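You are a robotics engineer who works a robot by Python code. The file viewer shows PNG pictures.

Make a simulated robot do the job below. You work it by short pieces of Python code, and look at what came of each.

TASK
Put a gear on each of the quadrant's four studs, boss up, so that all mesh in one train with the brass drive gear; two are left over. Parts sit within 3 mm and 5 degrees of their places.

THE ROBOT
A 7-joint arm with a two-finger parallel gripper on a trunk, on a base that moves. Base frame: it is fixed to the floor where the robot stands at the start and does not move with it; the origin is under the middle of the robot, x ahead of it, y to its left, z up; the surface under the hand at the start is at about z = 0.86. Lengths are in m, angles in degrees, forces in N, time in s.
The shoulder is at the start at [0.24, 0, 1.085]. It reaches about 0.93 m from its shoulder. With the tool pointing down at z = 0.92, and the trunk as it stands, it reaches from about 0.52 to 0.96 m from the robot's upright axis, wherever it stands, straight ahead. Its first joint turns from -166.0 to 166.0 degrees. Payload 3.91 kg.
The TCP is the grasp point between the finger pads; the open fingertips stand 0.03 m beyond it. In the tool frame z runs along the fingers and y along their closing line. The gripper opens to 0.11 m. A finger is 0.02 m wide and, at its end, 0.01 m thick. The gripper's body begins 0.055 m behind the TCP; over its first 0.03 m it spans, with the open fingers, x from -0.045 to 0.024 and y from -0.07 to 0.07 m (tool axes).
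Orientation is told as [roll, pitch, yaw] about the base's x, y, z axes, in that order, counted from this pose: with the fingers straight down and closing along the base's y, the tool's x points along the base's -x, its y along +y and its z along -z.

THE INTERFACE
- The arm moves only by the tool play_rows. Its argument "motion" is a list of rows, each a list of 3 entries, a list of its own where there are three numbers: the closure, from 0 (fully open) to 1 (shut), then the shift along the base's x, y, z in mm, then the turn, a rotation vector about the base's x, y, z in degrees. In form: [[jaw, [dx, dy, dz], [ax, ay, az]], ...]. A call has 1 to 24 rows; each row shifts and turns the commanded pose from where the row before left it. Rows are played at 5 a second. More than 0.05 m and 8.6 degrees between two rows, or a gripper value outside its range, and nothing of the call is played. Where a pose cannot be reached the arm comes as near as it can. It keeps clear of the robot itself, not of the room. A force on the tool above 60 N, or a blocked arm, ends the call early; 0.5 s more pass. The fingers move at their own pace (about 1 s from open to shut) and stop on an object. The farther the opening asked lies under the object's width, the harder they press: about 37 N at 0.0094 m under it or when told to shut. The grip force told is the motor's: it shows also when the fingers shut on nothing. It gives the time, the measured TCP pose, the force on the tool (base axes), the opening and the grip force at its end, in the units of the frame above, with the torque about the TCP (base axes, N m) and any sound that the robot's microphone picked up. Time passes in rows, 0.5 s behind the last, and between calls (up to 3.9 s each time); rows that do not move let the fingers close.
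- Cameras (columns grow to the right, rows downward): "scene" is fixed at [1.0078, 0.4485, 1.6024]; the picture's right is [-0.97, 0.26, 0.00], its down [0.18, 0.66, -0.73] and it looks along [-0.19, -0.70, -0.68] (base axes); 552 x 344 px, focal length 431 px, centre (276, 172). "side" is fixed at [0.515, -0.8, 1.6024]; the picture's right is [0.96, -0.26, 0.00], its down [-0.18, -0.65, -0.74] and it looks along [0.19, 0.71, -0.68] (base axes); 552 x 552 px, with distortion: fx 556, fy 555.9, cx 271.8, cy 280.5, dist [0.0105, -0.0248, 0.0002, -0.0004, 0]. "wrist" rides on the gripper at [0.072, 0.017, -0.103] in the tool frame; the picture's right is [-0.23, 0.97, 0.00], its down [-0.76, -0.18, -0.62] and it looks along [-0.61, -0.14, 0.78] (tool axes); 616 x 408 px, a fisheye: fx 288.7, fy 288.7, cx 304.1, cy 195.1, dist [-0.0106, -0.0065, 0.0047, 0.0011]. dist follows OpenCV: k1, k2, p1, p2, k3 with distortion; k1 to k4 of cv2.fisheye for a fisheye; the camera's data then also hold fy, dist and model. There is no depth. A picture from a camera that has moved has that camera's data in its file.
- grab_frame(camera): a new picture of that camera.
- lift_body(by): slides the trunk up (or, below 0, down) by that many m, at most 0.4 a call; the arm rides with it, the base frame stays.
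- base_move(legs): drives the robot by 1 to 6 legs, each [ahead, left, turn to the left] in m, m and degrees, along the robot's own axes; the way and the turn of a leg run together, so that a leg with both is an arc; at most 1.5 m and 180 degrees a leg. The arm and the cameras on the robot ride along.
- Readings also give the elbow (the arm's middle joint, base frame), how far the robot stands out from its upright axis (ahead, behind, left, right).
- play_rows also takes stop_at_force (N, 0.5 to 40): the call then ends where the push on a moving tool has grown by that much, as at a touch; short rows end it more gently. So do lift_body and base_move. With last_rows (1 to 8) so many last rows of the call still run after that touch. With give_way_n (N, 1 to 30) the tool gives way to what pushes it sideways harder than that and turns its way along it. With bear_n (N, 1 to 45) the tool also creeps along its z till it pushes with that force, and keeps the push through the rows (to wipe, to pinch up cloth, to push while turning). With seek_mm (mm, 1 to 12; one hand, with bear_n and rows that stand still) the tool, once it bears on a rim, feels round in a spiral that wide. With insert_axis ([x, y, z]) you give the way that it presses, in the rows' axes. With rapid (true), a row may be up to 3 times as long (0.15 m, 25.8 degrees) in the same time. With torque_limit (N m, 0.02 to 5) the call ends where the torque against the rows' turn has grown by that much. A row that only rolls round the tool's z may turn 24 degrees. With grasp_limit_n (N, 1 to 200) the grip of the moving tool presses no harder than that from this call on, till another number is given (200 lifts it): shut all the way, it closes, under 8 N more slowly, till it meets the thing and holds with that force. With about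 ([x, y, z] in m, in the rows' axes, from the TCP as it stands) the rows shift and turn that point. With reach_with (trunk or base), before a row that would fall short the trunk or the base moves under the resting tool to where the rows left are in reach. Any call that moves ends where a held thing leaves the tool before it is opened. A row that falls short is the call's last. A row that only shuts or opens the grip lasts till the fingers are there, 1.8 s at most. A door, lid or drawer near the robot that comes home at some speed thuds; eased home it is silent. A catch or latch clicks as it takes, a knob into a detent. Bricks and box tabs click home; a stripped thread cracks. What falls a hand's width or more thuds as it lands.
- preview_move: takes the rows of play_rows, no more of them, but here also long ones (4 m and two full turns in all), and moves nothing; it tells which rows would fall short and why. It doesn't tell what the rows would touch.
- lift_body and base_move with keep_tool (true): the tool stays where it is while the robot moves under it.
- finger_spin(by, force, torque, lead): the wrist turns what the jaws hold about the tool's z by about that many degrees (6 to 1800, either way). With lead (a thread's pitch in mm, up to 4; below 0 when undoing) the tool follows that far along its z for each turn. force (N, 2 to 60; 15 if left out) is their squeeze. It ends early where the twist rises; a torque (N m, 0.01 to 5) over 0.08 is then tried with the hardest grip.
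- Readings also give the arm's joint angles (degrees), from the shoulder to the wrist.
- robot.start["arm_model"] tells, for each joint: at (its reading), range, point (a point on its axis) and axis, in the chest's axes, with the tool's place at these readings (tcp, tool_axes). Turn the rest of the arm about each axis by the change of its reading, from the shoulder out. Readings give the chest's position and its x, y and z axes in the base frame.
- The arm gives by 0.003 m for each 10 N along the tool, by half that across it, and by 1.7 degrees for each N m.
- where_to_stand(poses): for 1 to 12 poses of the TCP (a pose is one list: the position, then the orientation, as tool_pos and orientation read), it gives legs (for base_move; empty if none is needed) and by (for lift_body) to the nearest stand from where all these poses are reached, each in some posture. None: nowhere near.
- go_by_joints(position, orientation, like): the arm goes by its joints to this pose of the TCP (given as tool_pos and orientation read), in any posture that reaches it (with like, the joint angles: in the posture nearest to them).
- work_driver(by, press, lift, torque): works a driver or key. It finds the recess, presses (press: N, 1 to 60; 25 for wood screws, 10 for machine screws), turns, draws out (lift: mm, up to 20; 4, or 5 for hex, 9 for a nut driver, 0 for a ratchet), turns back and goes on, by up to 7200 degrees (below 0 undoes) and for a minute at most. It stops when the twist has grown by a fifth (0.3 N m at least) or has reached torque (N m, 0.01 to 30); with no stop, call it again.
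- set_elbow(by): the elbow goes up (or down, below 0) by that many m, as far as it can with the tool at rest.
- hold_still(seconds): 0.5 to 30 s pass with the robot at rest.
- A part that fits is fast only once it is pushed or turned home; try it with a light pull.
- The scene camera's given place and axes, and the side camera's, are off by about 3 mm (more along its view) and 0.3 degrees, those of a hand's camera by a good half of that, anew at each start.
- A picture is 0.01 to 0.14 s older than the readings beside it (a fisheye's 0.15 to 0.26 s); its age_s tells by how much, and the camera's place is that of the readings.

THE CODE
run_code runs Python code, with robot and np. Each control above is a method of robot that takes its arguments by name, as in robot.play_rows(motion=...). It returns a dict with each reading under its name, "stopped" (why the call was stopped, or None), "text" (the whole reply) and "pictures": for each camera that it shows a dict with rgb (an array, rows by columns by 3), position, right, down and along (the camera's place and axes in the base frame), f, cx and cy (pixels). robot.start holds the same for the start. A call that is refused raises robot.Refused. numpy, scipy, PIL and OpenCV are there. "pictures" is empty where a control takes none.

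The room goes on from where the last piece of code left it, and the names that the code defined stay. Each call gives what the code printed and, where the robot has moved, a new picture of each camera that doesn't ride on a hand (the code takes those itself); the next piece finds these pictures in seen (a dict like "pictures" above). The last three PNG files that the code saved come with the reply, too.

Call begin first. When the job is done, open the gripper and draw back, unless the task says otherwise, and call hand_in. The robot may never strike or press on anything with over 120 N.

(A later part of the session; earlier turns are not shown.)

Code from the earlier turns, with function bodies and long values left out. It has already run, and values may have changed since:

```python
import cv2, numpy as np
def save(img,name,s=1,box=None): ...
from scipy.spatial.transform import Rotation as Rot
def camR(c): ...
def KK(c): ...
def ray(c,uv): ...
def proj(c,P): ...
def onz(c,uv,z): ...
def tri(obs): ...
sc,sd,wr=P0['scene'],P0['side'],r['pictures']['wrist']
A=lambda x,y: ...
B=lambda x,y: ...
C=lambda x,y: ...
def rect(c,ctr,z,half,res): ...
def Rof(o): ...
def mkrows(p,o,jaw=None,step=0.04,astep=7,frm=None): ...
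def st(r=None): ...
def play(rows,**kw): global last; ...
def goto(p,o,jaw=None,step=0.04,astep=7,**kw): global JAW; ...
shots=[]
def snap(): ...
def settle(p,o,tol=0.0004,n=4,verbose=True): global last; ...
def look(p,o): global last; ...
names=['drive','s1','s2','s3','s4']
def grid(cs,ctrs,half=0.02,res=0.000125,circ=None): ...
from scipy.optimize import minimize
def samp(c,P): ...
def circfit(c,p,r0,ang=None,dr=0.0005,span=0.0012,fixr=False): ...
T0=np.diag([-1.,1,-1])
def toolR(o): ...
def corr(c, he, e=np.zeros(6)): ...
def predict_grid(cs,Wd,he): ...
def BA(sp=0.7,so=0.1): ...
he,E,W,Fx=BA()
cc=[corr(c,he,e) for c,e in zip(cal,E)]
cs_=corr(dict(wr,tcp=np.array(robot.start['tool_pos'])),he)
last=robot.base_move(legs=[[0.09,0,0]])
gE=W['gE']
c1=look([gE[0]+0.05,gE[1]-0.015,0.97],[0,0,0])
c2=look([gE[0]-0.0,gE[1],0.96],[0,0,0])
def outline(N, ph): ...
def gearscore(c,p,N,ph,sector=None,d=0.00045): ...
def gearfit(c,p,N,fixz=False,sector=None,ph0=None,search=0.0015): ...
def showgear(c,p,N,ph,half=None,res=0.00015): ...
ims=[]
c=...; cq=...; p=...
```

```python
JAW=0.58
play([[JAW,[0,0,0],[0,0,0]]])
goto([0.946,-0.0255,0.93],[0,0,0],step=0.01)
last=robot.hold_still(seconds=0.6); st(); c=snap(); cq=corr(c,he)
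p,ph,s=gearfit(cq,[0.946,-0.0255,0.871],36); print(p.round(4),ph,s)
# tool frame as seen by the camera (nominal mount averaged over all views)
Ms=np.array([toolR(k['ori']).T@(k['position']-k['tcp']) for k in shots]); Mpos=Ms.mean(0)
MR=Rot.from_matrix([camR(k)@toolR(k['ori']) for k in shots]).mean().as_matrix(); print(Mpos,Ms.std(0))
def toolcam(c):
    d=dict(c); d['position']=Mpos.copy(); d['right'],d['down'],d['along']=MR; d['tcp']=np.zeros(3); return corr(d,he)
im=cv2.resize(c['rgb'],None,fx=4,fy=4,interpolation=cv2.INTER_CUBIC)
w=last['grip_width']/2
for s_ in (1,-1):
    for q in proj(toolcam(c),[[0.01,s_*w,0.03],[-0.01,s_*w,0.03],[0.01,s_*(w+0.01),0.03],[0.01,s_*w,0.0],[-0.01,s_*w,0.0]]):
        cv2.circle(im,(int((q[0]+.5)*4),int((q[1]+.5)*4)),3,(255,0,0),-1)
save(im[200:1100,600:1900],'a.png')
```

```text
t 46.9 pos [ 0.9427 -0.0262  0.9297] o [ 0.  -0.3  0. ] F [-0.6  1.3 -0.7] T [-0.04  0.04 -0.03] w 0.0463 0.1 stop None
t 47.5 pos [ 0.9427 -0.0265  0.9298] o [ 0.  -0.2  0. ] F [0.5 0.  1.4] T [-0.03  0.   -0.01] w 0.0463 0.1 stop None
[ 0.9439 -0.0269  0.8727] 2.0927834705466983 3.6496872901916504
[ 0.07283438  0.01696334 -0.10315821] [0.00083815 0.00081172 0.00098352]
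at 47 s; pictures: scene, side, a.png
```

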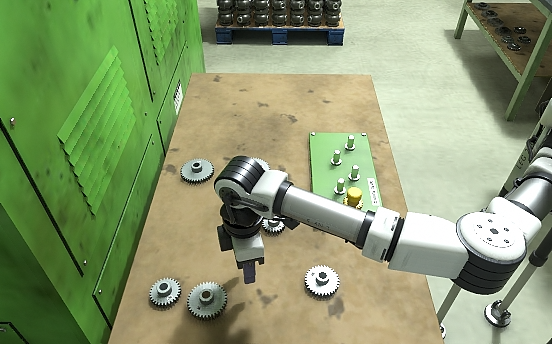

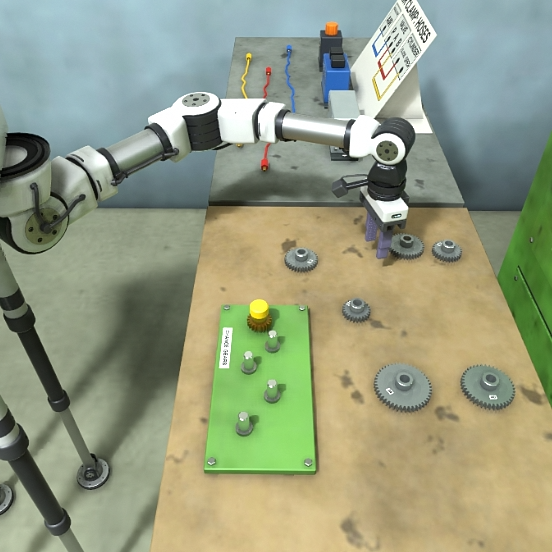

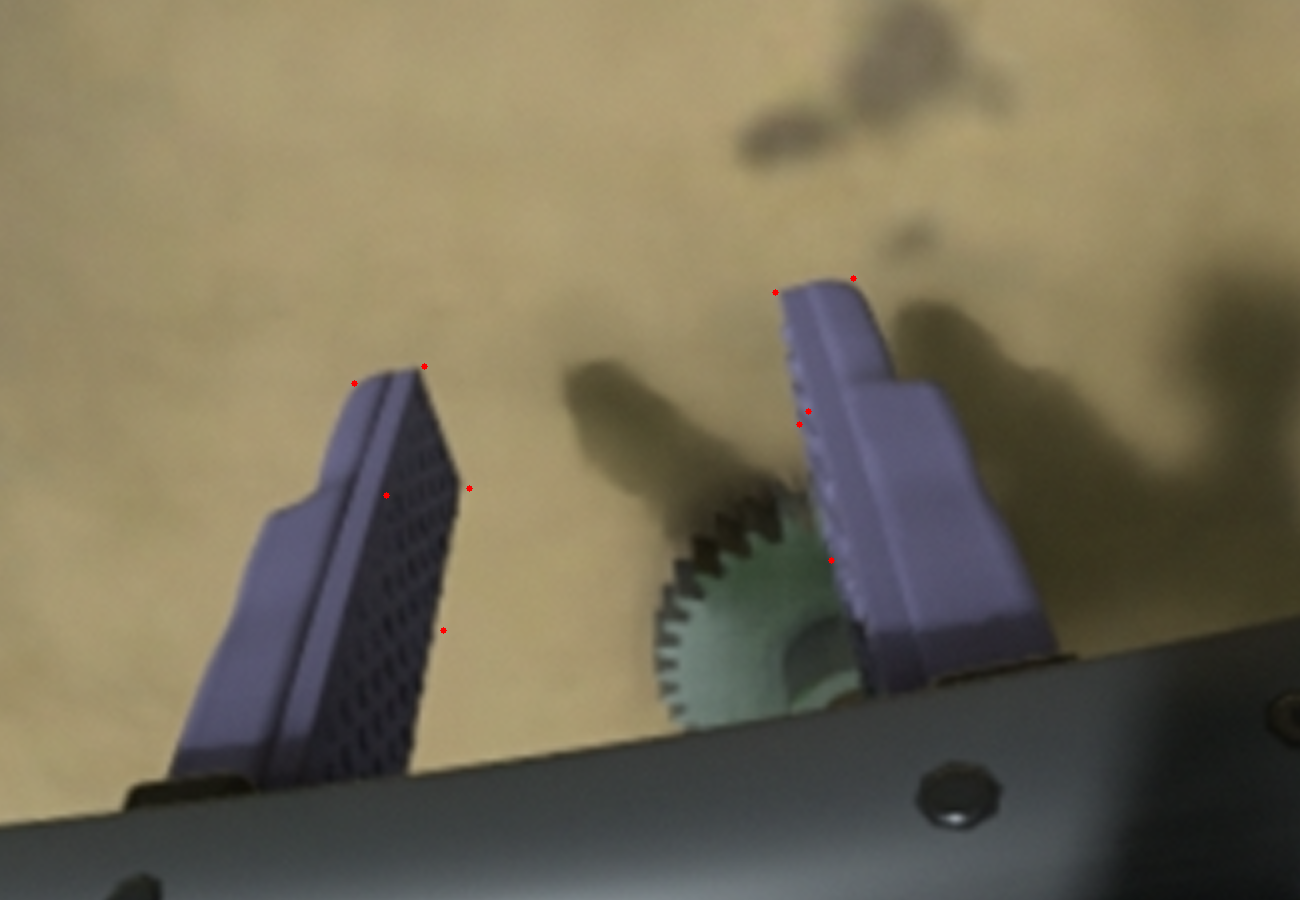

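```python
goto([0.946,-0.0255,1.0],[0,0,0],step=0.02)
c=look([1.0,-0.01,0.985],[0,0,0]); save(c['rgb'],'a.png',2)
s1_=robot.grab_frame(camera='scene')['pictures']['scene']; s2_=robot.grab_frame(camera='side')['pictures']['side']
save(s1_['rgb'],'b.png',4,(130,110,410,340)); save(s2_['rgb'],'c.png',4,(190,200,530,490))
print(last['text'])
```

```text
t 48.6 pos [ 0.9449 -0.0247  0.999 ] o [-0.1 -0.2  0. ] F [ 0.4 -0.5  0.6] T [0.01 0.   0.02] w 0.0463 0.0 stop None
t 50.1 pos [ 1.001  -0.0081  0.9873] o [0.1 0.2 0.1] F [0.3 0.4 0. ] T [-0.02 -0.02  0.  ] w 0.0463 0.1 stop None
time: 50.1
tool_pos: [1.001, -0.0081, 0.9873]
orientation: [0.1, 0.2, 0.1]
ft_force: [0.3, 0.4, 0.0]
mean force: [-0.09, 0.02, -0.02]
ft_torque: [-0.02, -0.02, 0.0]
grip_width: 0.0463
finger_force: 0.1
joint angles: [-24.5, 98.9, 87.3, 49.9, 84.9, 98.0, 154.0]
elbow: [0.6678, 0.1145, 1.14]
trunk travel left (down, up): [-0.598, 0.084]
robot x, y, heading: [0.09, 0.0016, 0.0]
stands out: [0.962, 0.34, 0.34, 0.34]
chest position: [0.2292, 0.0007, 1.0842]
chest axes: [[1.0, 0.0, 0.0], [0.0, 1.0, 0.0], [0.0, 0.0, 1.0]]
at 50 s; pictures: scene, side, a.png, b.png, c.png
```

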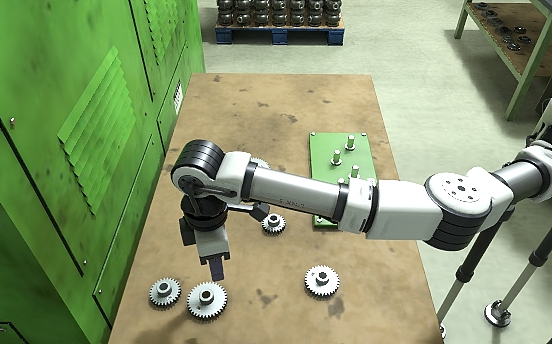

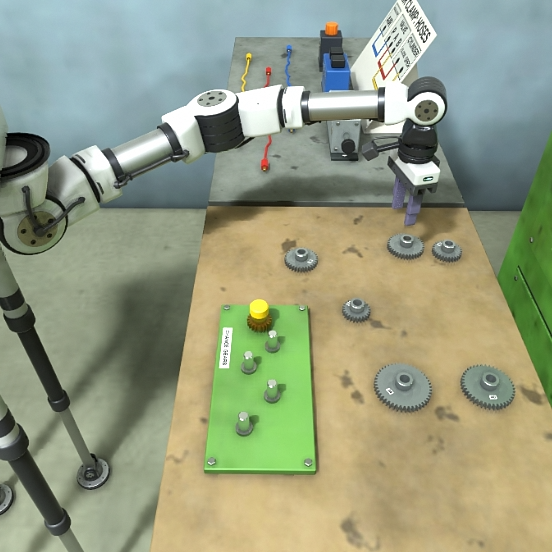

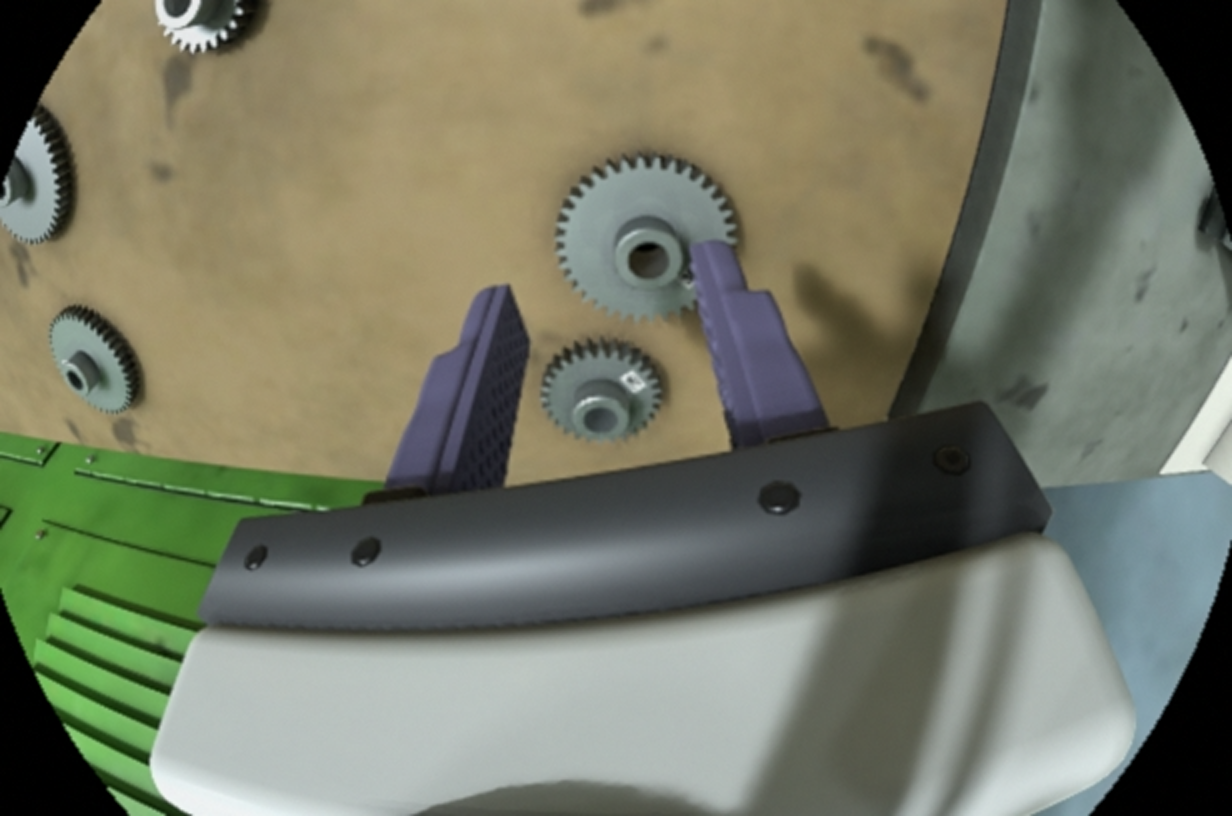

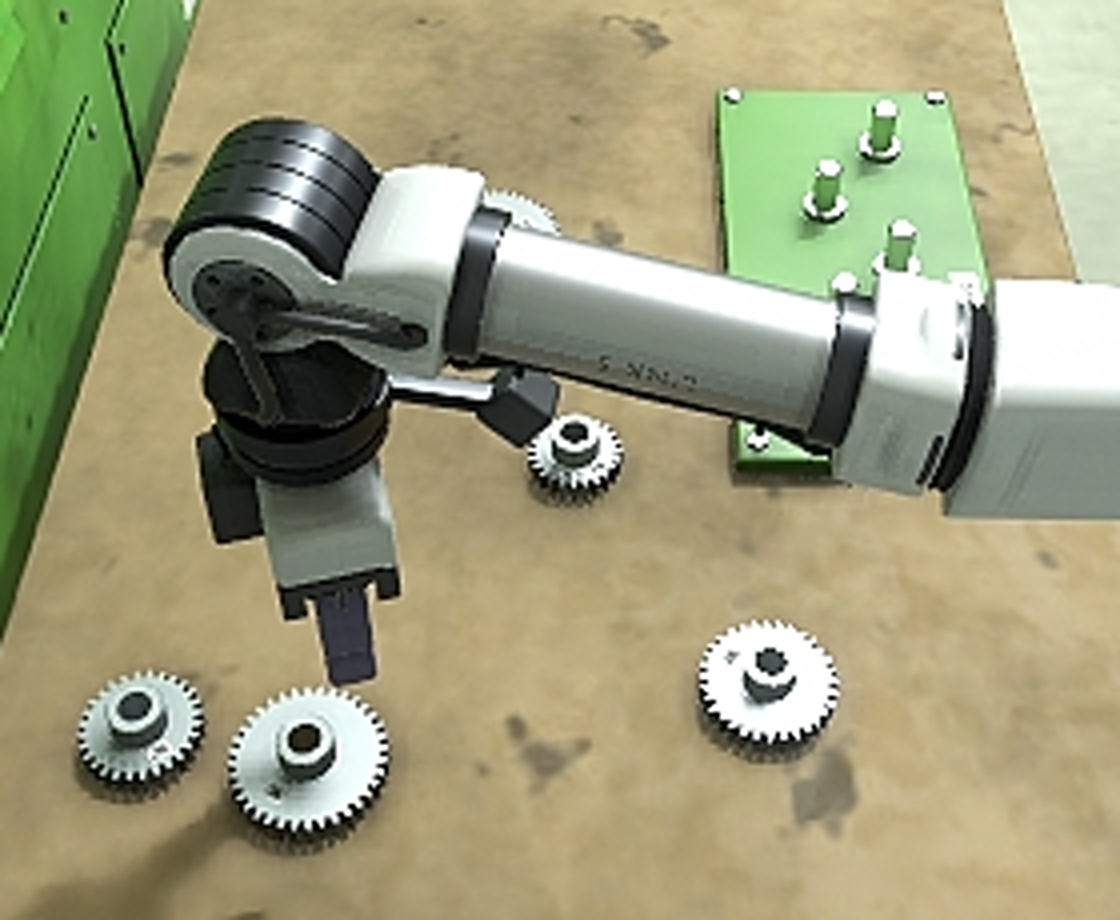

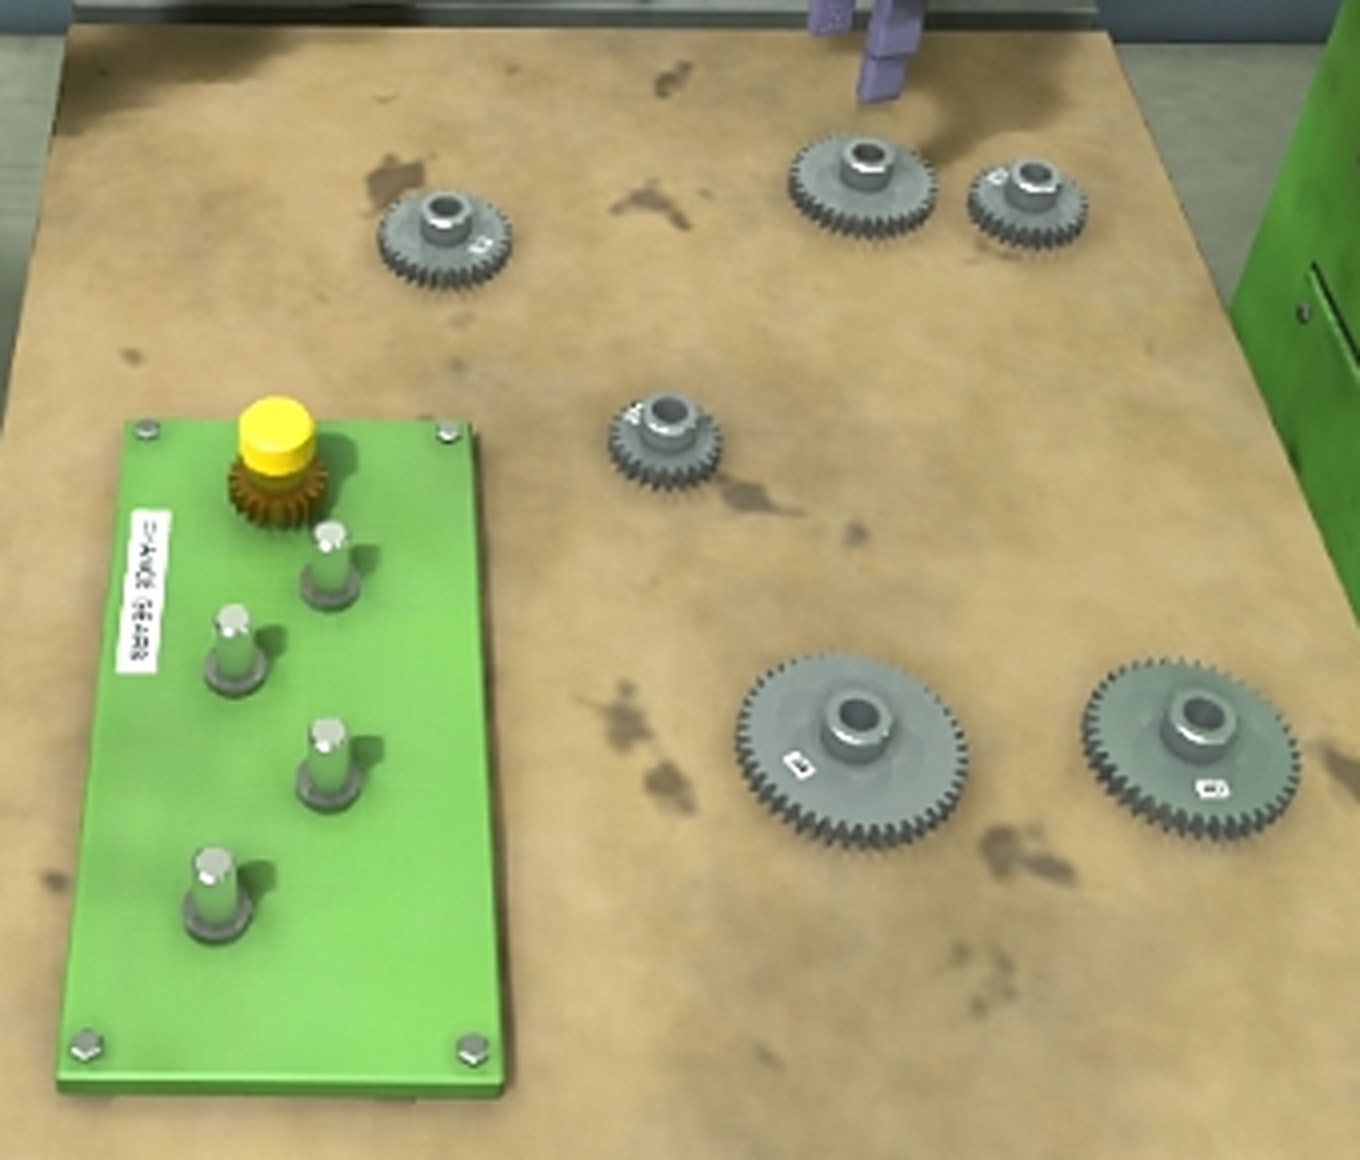

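```python
cq=corr(c,he); g0=onz(cq,[C(648,237)],0.871)[0]; p,ph,s=gearfit(cq,g0,36,fixz=True); print(g0,p.round(4),ph,s)
goto([0.94,-0.005,1.0],[0,0,0])
last=robot.base_move(legs=[[0.08,0,0]]); print(last['text'])
for k in names[1:]:
    print(k,robot.preview_move(motion=mkrows(np.r_[W[k][:2],0.99],[0,0,-10],step=0.1)+[[JAW,[0,0,-75],[0,0,0]]])['text'])
c=look([p[0],p[1],0.96],[0,0,0]); cq=corr(c,he); p,ph,s=gearfit(cq,np.r_[p[:2],0.871],36,fixz=True); print(p.round(4),ph,s)
save(c['rgb'],'a.png',2); save(showgear(cq,p,36,ph),'b.png')
```

```text
[1.02412327 0.00284122 0.871     ] [1.026e+00 9.000e-04 8.710e-01] 9.512701215057662 12.562063217163086
t 51.1 pos [ 0.943  -0.0069  0.9992] o [ 0.3 -0.1  0. ] F [ 0.1 -0.3 -0.5] T [ 0.   -0.01  0.02] w 0.0463 0.0 stop None
time: 52.4
tool_pos: [1.022, -0.0064, 0.9989]
orientation: [0.3, -0.1, 0.0]
ft_force: [-0.1, -0.3, -0.2]
ft_torque: [0.01, 0.01, 0.0]
grip_width: 0.0463
finger_force: 0.0
joint angles: [-35.7, 99.9, 84.7, 71.5, 82.3, 98.2, 143.2]
elbow: [0.7168, 0.1782, 1.1505]
trunk travel left (down, up): [-0.598, 0.084]
robot x, y, heading: [0.1711, -0.0033, 0.2]
stands out: [0.905, 0.34, 0.34, 0.34]
chest position: [0.3087, 0.0005, 1.0828]
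chest axes: [[1.0, 0.0, -0.0005], [0.0, 1.0, 0.0], [0.0005, 0.0, 1.0]]
s1 every row is in reach
s2 every row is in reach
s3 every row is in reach
s4 every row is in reach
t 53.7 pos [1.0251 0.0013 0.9613] o [-0.3  0.1  0. ] F [-0.6  1.3  0.2] T [0.03 0.02 0.  ] w 0.0463 0.1 stop None
[1.0278 0.0023 0.871 ] 2.033512255024436 25.108978271484375
at 54 s; pictures: scene, side, a.png, b.png
```

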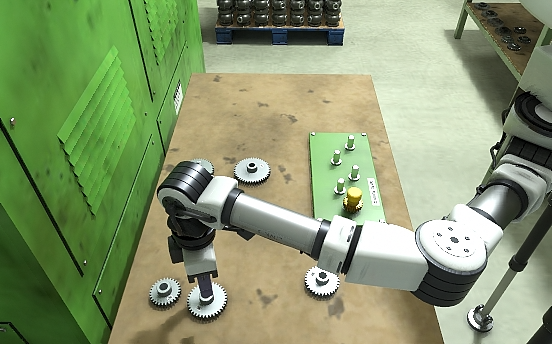

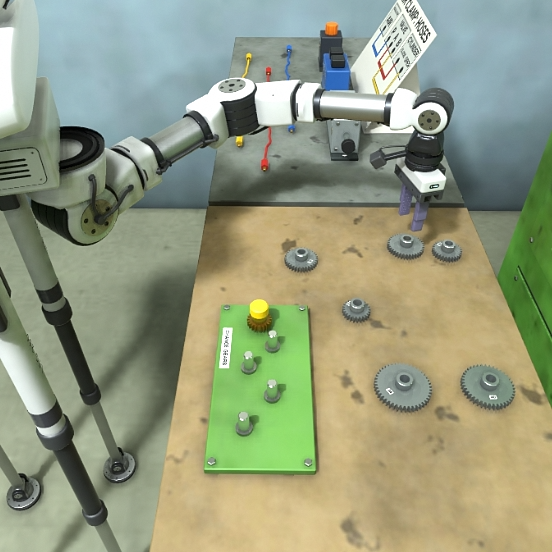

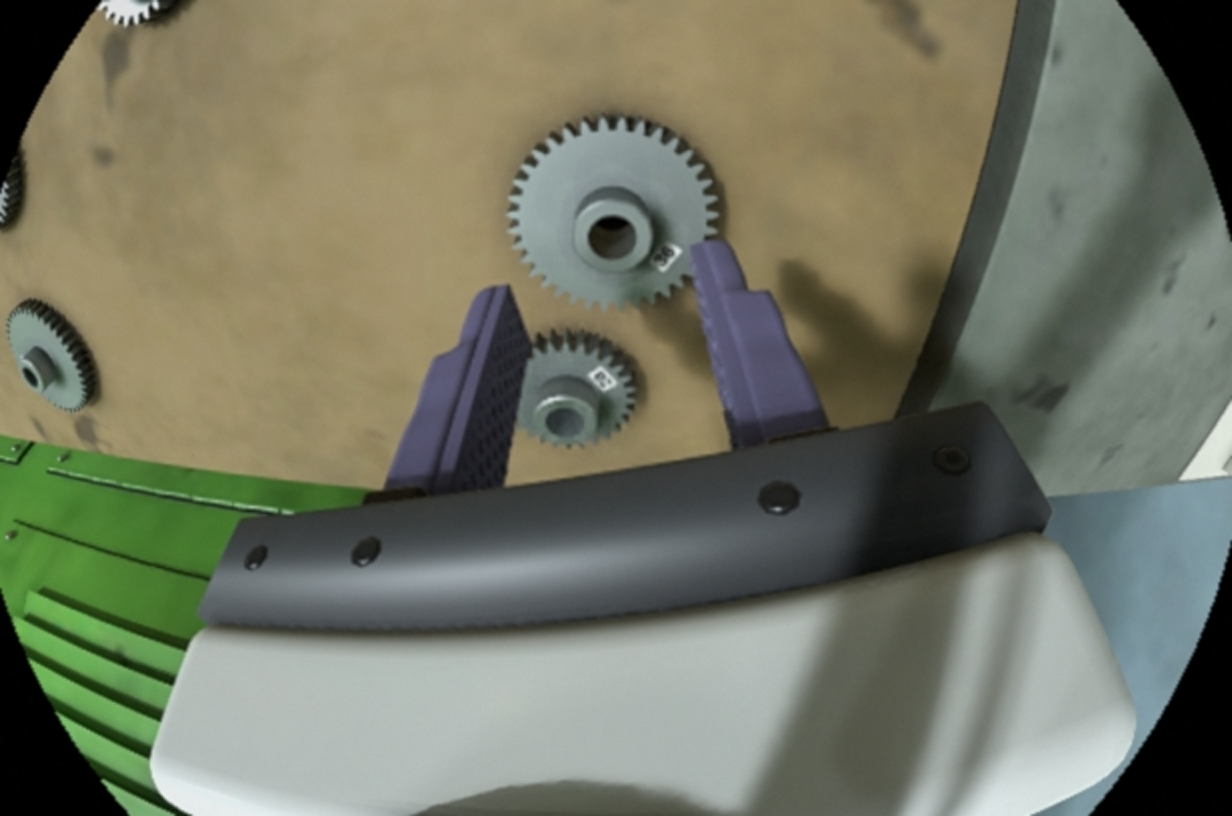

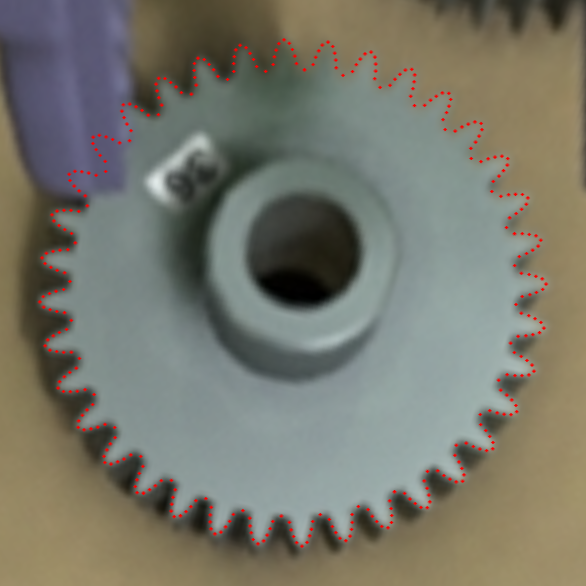

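```python
def handcam(c):
    # camera in a frame riding on the hand: origin TCP, axes = base axes at orientation (0,0,0)
    d=dict(c); d['position']=T0@Mpos; d['right'],d['down'],d['along']=MR@T0.T; d['tcp']=np.zeros(3); return corr(d,he)
def rel(d,rv=(0,0,0),n=1,hold=1,**kw):
    global last
    rows=[[float(JAW),(np.array(d,float)/n).tolist(),(np.array(rv,float)/n).tolist()] for _ in range(n)]+[[float(JAW),[0,0,0],[0,0,0]]]*hold
    play(rows,**kw); st(); return last
def relgear(N,zface,guess=(0,0),search=0.004,fixz=True,sector=None):
    c=snap(); h=handcam(c)
    p,ph,s=gearfit(h,[guess[0],guess[1],zface],N,fixz=fixz,search=search,sector=sector)
    print('rel',(p*1000).round(2),'ph',round(ph,2),'score',round(s,1)); return c,h,p,ph
c,h,p,ph=relgear(36,0.871-0.9613)
rel([p[0]*1000,p[1]*1000,-31],n=4)
c,h,p,ph=relgear(36,0.871-0.930,sector=(180,70))
save(c['rgb'],'a.png',3,(150,30,470,270)); save(showgear(h,p,36,ph),'b.png')
```

```text
rel [  2.79   0.87 -90.3 ] ph 1.94 score 24.2
t 55.0 pos [1.0284 0.002  0.9302] o [-0.3  0.1  0. ] F [-0.4  0.3  0.1] T [-0.01 -0.01  0.03] w 0.0463 0.0 stop None
rel [  0.32   0.08 -59.  ] ph 1.97 score 42.0
at 55 s; pictures: scene, side, a.png, b.png
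```

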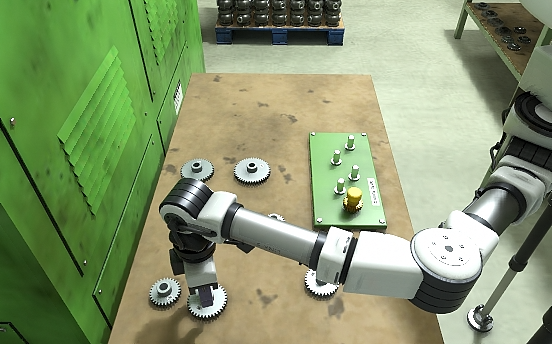

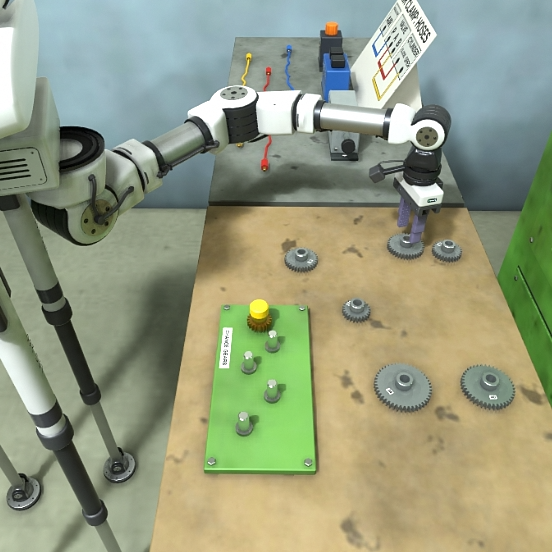

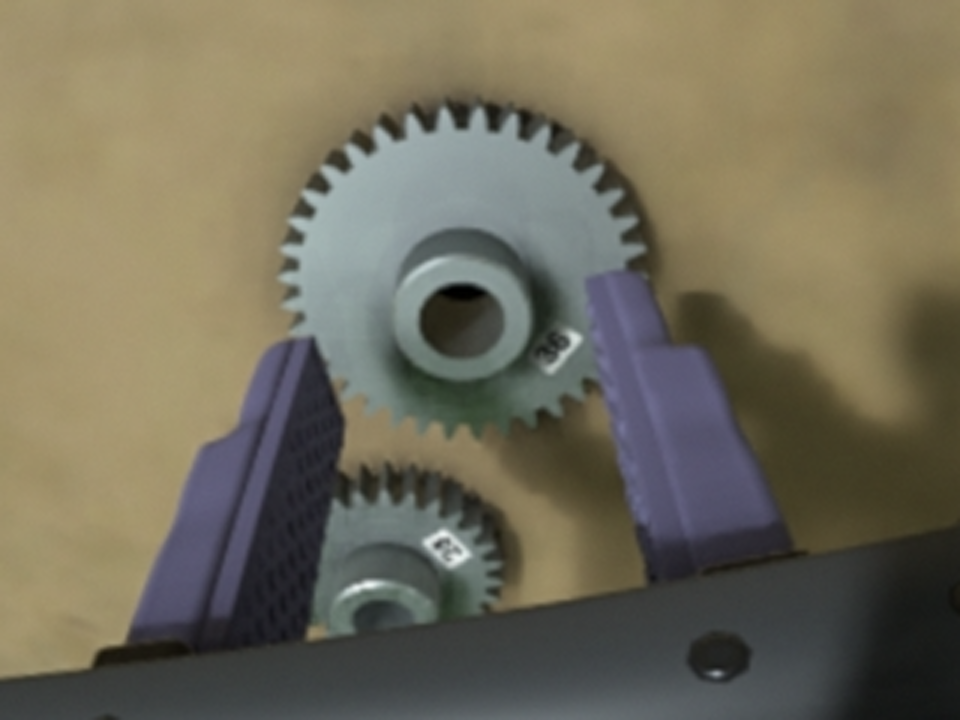

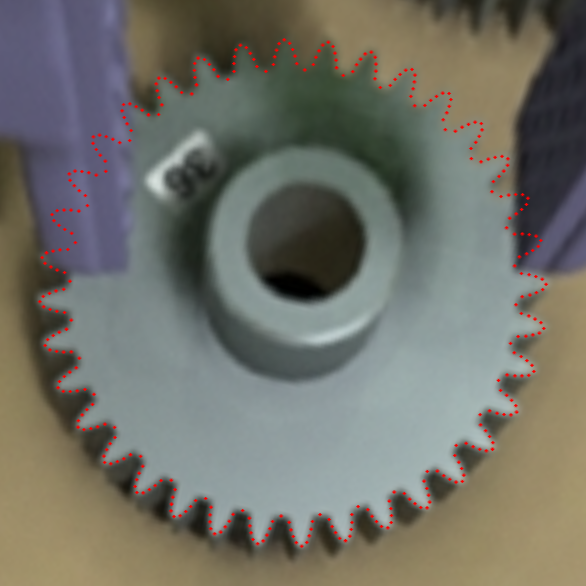

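```python
rel([0.3,0,-22],n=3)
rel([0,0,-11],n=11,hold=0,stop_at_force=2.5); print(last['text'])
c,h,p,ph=relgear(36,-0.030,sector=(180,70),fixz=False)
c,h,p,ph=relgear(36,-0.030,fixz=False)
save(c['rgb'],'a.png',3,(150,30,470,270)); save(showgear(h,p,36,ph),'b.png')
```

```text
t 56.0 pos [1.0287 0.0018 0.907 ] o [-0.3  0.1  0. ] F [0.  0.  0.3] T [-0.02 -0.01  0.01] w 0.0463 0.0 stop None
t 58.0 pos [1.029  0.0016 0.9017] o [-0.3  0.1  0. ] F [-0.2 -0.1  0.6] T [-0.04  0.    0.01] w 0.0463 0.1 stop stopped in row 7: the force on the tool changed by as much as was asked; the commanded pose now lies on the row's line, as far along as the tool got
time: 58.0
tool_pos: [1.029, 0.0016, 0.9017]
orientation: [-0.3, 0.1, 0.0]
ft_force: [-0.2, -0.1, 0.6]
ft_torque: [-0.04, 0.0, 0.01]
grip_width: 0.0463
finger_force: 0.1
joint angles: [-36.6, 92.6, 89.9, 72.6, 87.3, 90.8, 144.0]
elbow: [0.7179, 0.1878, 1.0977]
joints allow a turn about the tool's z of: [20.0, -320.0]
trunk travel left (down, up): [-0.598, 0.084]
robot x, y, heading: [0.1715, -0.0033, 0.2]
stands out: [0.912, 0.34, 0.34, 0.34]
chest position: [0.3088, 0.0005, 1.0829]
chest axes: [[1.0, 0.0, 0.0], [0.0, 1.0, 0.0], [0.0, 0.0, 1.0]]
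stopped in row 7: the force on the tool changed by as much as was asked; the commanded pose now lies on the row's line, as far along as the tool got
rel [ -1.59  -0.45 -30.94] ph 1.92 score 43.8
rel [ -1.51  -0.49 -31.22] ph 1.92 score 24.5
at 58 s; pictures: scene, side, a.png, b.png
```

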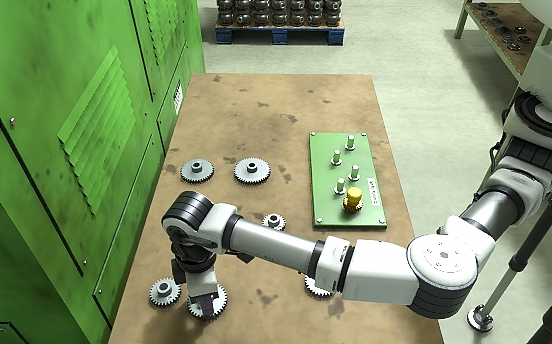

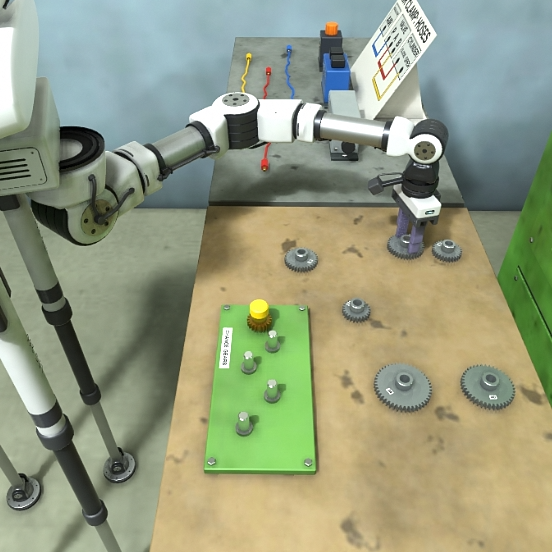

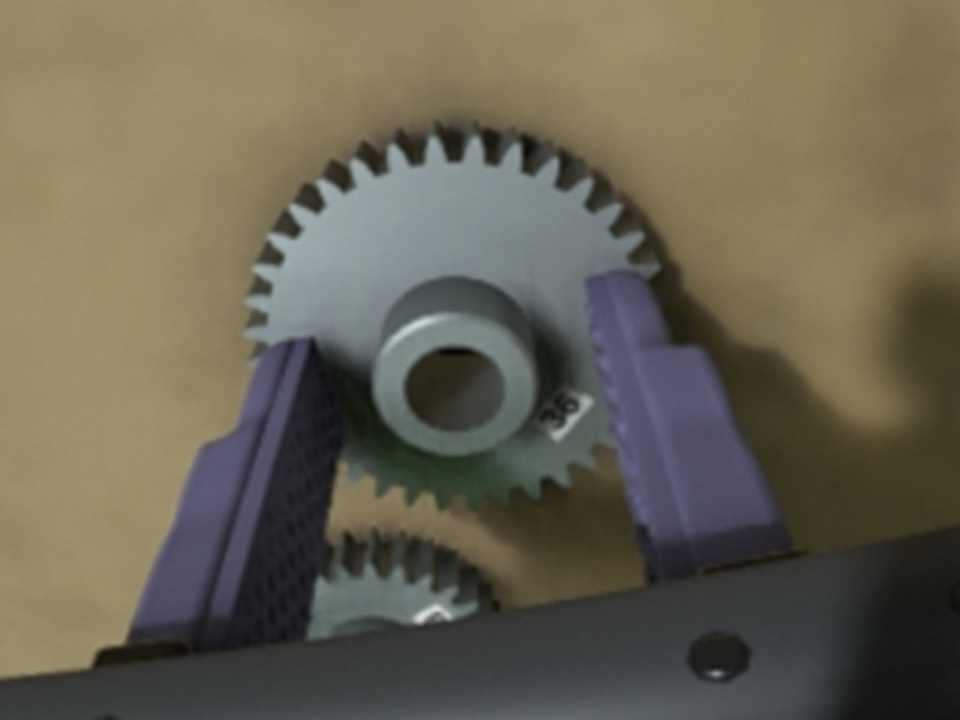

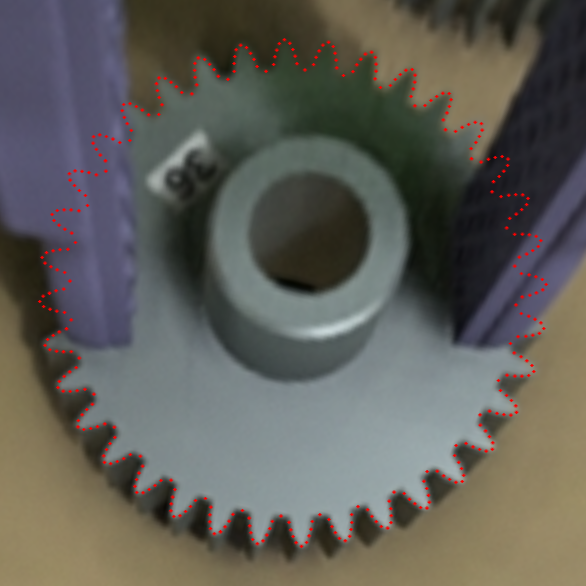

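```python
for cc_,z in zip(shots[-4:-1],(-0.090,-0.059,-0.030)):
    h=handcam(cc_); p,ph,s=gearfit(h,[0,0,z],36,search=0.003); print((p*1000).round(2),ph,s, cc_['tcp'],cc_['position'])
    for zz in (0.014,0.016,0.018):
        q,rr=circfit(h,p+[0,0,zz],0.008); print('   ',zz,(q*1000).round(2),round(rr*1000,2))
rel([-1.2,-0.4,1.5])
c,h,p,ph=relgear(36,-0.032,fixz=False,search=0.0015)
```

```text
[  2.72   0.9  -90.06] 1.9412109481187667 24.22134780883789 [1.0251 0.0013 0.9613] [0.9527 0.0192 1.0636]
    0.014 [  3.2    0.65 -76.06] 8.11
    0.016 [  2.36   0.84 -74.06] 8.01
    0.018 [  1.52   1.04 -72.06] 7.92
[  0.13   0.18 -58.33] 1.9854224422748419 26.118999481201172 [1.0284 0.002  0.9302] [0.9551 0.0183 1.0331]
    0.014 [  0.62  -0.06 -44.33] 8.18
    0.016 [ -0.37   0.19 -42.33] 8.06
    0.018 [ -1.37   0.43 -40.33] 7.94
[ -1.52  -0.49 -31.19] 1.9306422016984532 24.000885009765625 [1.029  0.0016 0.9017] [0.9558 0.0198 1.0055]
    0.014 [ -0.87  -0.75 -17.19] 8.22
    0.016 [ -2.07  -0.44 -15.19] 8.08
    0.018 [ -3.27  -0.13 -13.19] 7.94
t 58.4 pos [1.0262 0.0019 0.9045] o [-0.3  0.   0. ] F [-0.8  0.2 -0.6] T [ 0.01  0.02 -0.02] w 0.0463 0.0 stop None
rel [ -0.83  -0.57 -31.64] ph 1.89 score 23.7
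at 58 s; pictures: scene, side
```

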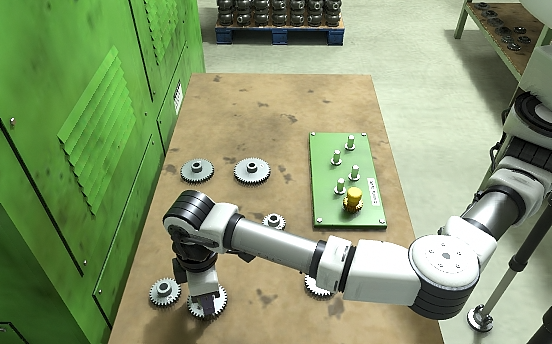

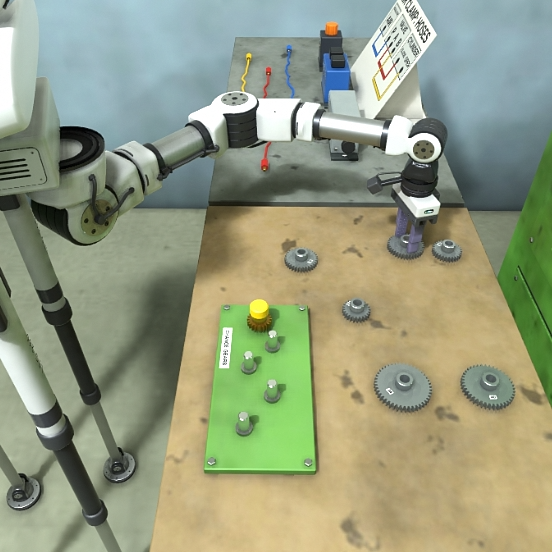

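```python
rel([-0.6,-0.4,1.0])
JAW=1.0; rel([0,0,0],hold=2)
c,h,p,ph=relgear(36,-0.033,fixz=False,search=0.0015)
rel([0,0,20],n=4)
rel([0,0,60],n=3); last=robot.hold_still(seconds=0.6); print(last['text'])
c,h,p,ph=relgear(36,-0.033,fixz=False,search=0.0015)
q,rr=circfit(h,p+[0,0,0.015],0.008); print((q*1000).round(2),rr)
save(c['rgb'],'a.png',3,(150,30,470,270)); save(showgear(h,p,36,ph),'b.png')
```

```text
t 58.9 pos [1.0258 0.0022 0.9043] o [-0.3  0.1  0. ] F [-0.6 -0.3 -0.2] T [ 0.02 -0.02 -0.01] w 0.0463 0.0 stop None
t 60.1 pos [1.0251 0.002  0.9055] o [-0.3  0.1  0. ] F [ 0.2 -0.6  0.4] T [-0.02  0.02 -0.01] w 0.0257 37.4 stop None
rel [  1.73  -0.16 -34.05] ph 1.88 score 24.0
t 61.3 pos [1.026  0.0011 0.9249] o [-0.3  0.1  0. ] F [ 0.  -0.1 -4.5] T [ 0.02 -0.01 -0.04] w 0.0257 37.0 stop None
t 62.5 pos [1.0269 0.0017 0.9836] o [-0.3  0.1  0. ] F [-0.2 -1.1 -4.5] T [0.02 0.   0.01] w 0.0257 37.2 stop None
time: 63.1
tool_pos: [1.0268, 0.0019, 0.9833]
orientation: [-0.3, 0.1, 0.0]
ft_force: [-0.7, 0.3, -4.0]
mean force: [0.0, -0.28, -3.86]
ft_torque: [-0.02, 0.0, -0.01]
grip_width: 0.0257
finger_force: 37.6
joint angles: [-36.3, 98.8, 85.7, 71.1, 82.7, 96.8, 144.4]
elbow: [0.714, 0.1816, 1.1406]
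trunk travel left (down, up): [-0.598, 0.084]
robot x, y, heading: [0.1715, -0.0033, 0.2]
stands out: [0.909, 0.34, 0.34, 0.34]
chest position: [0.3091, 0.0005, 1.0828]
chest axes: [[1.0, 0.0, -0.0004], [0.0, 1.0, 0.0], [0.0004, 0.0, 1.0]]
rel [  1.88  -0.23 -34.35] ph 1.88 score 21.3
[  1.93  -0.36 -19.35] 0.008125224769346417
at 63 s; pictures: scene, side, a.png, b.png
```

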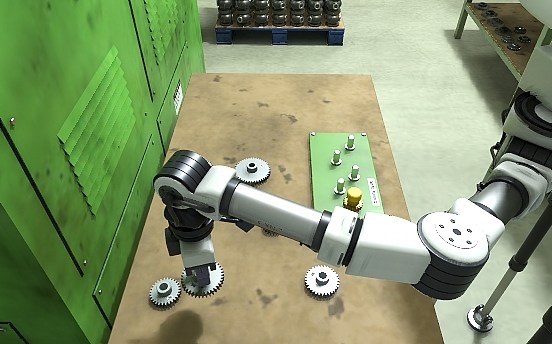

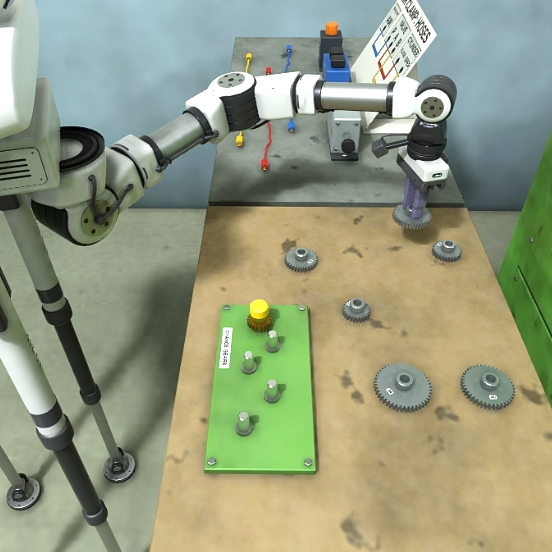

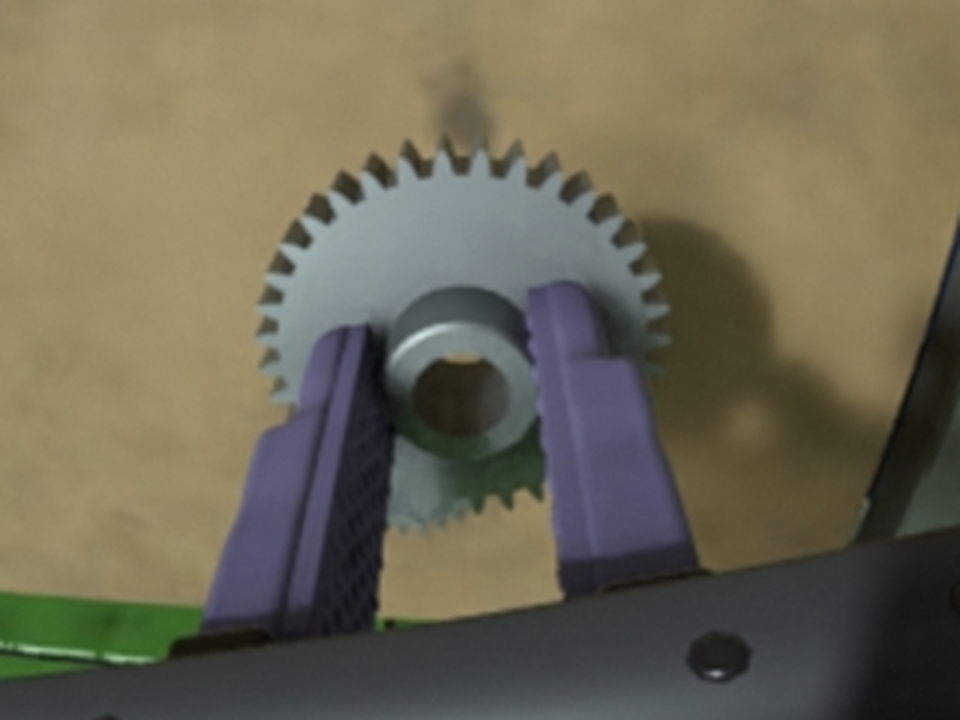

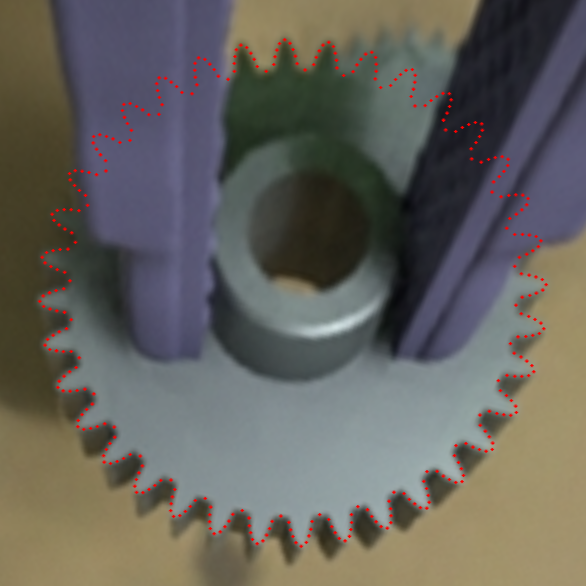

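```python
held=dict(N=36,p=np.array([1.9,-0.25,-34.3])*1e-3,ph=1.88)
ims=[]
for i,cq in enumerate(cc):
    if i in (2,6): continue
    v=cq['position']-W['drive']; a=np.degrees(np.arctan2(v[1],v[0]))
    p,ph,s=gearfit(cq,np.r_[W['drive'][:2],0.888],20,sector=(a,75),search=0.00075,fixz=True); print(i,p.round(4),round(ph,2),round(s,1),round(a))
    ims.append(showgear(cq,p,20,ph))
save(np.vstack([np.hstack(ims[:4]),np.hstack(ims[4:])]),'a.png')
goto([0.85,-0.1,1.02],[0,0,-5],step=0.03)
goto([0.681,-0.199,1.0],[0,0,-10],step=0.025); print(last['joint angles'])
```

```text
0 [ 0.6746 -0.1433  0.888 ] 1.69 15.1 -126
1 [ 0.6751 -0.1433  0.888 ] 2.24 16.7 -145
3 [ 0.6737 -0.1438  0.888 ] 7.49 8.6 -126
4 [ 0.6735 -0.1437  0.888 ] 7.16 8.0 -103
5 [ 0.6738 -0.1422  0.888 ] 1.93 12.4 -84
7 [ 0.6755 -0.1419  0.888 ] 2.24 13.6 -124
8 [ 0.6744 -0.1448  0.888 ] 2.31 25.9 176
9 [ 0.6746 -0.144   0.888 ] 2.02 12.8 -142
t 64.9 pos [ 0.8486 -0.1019  1.0213] o [ 0.1 -0.2 -4.8] F [ 0.  -0.1 -2.7] T [ 0.01 -0.02 -0.01] w 0.0257 36.8 stop None
t 66.9 pos [ 0.682  -0.1987  1.0009] o [ -0.1   0.2 -10.3] F [-0.4 -0.2 -4. ] T [-0.01  0.01  0.  ] w 0.0257 37.2 stop None
[-33.4, 105.7, 75.0, 131.4, 68.2, 90.4, 90.2]
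at 67 s; pictures: scene, side, a.png
```

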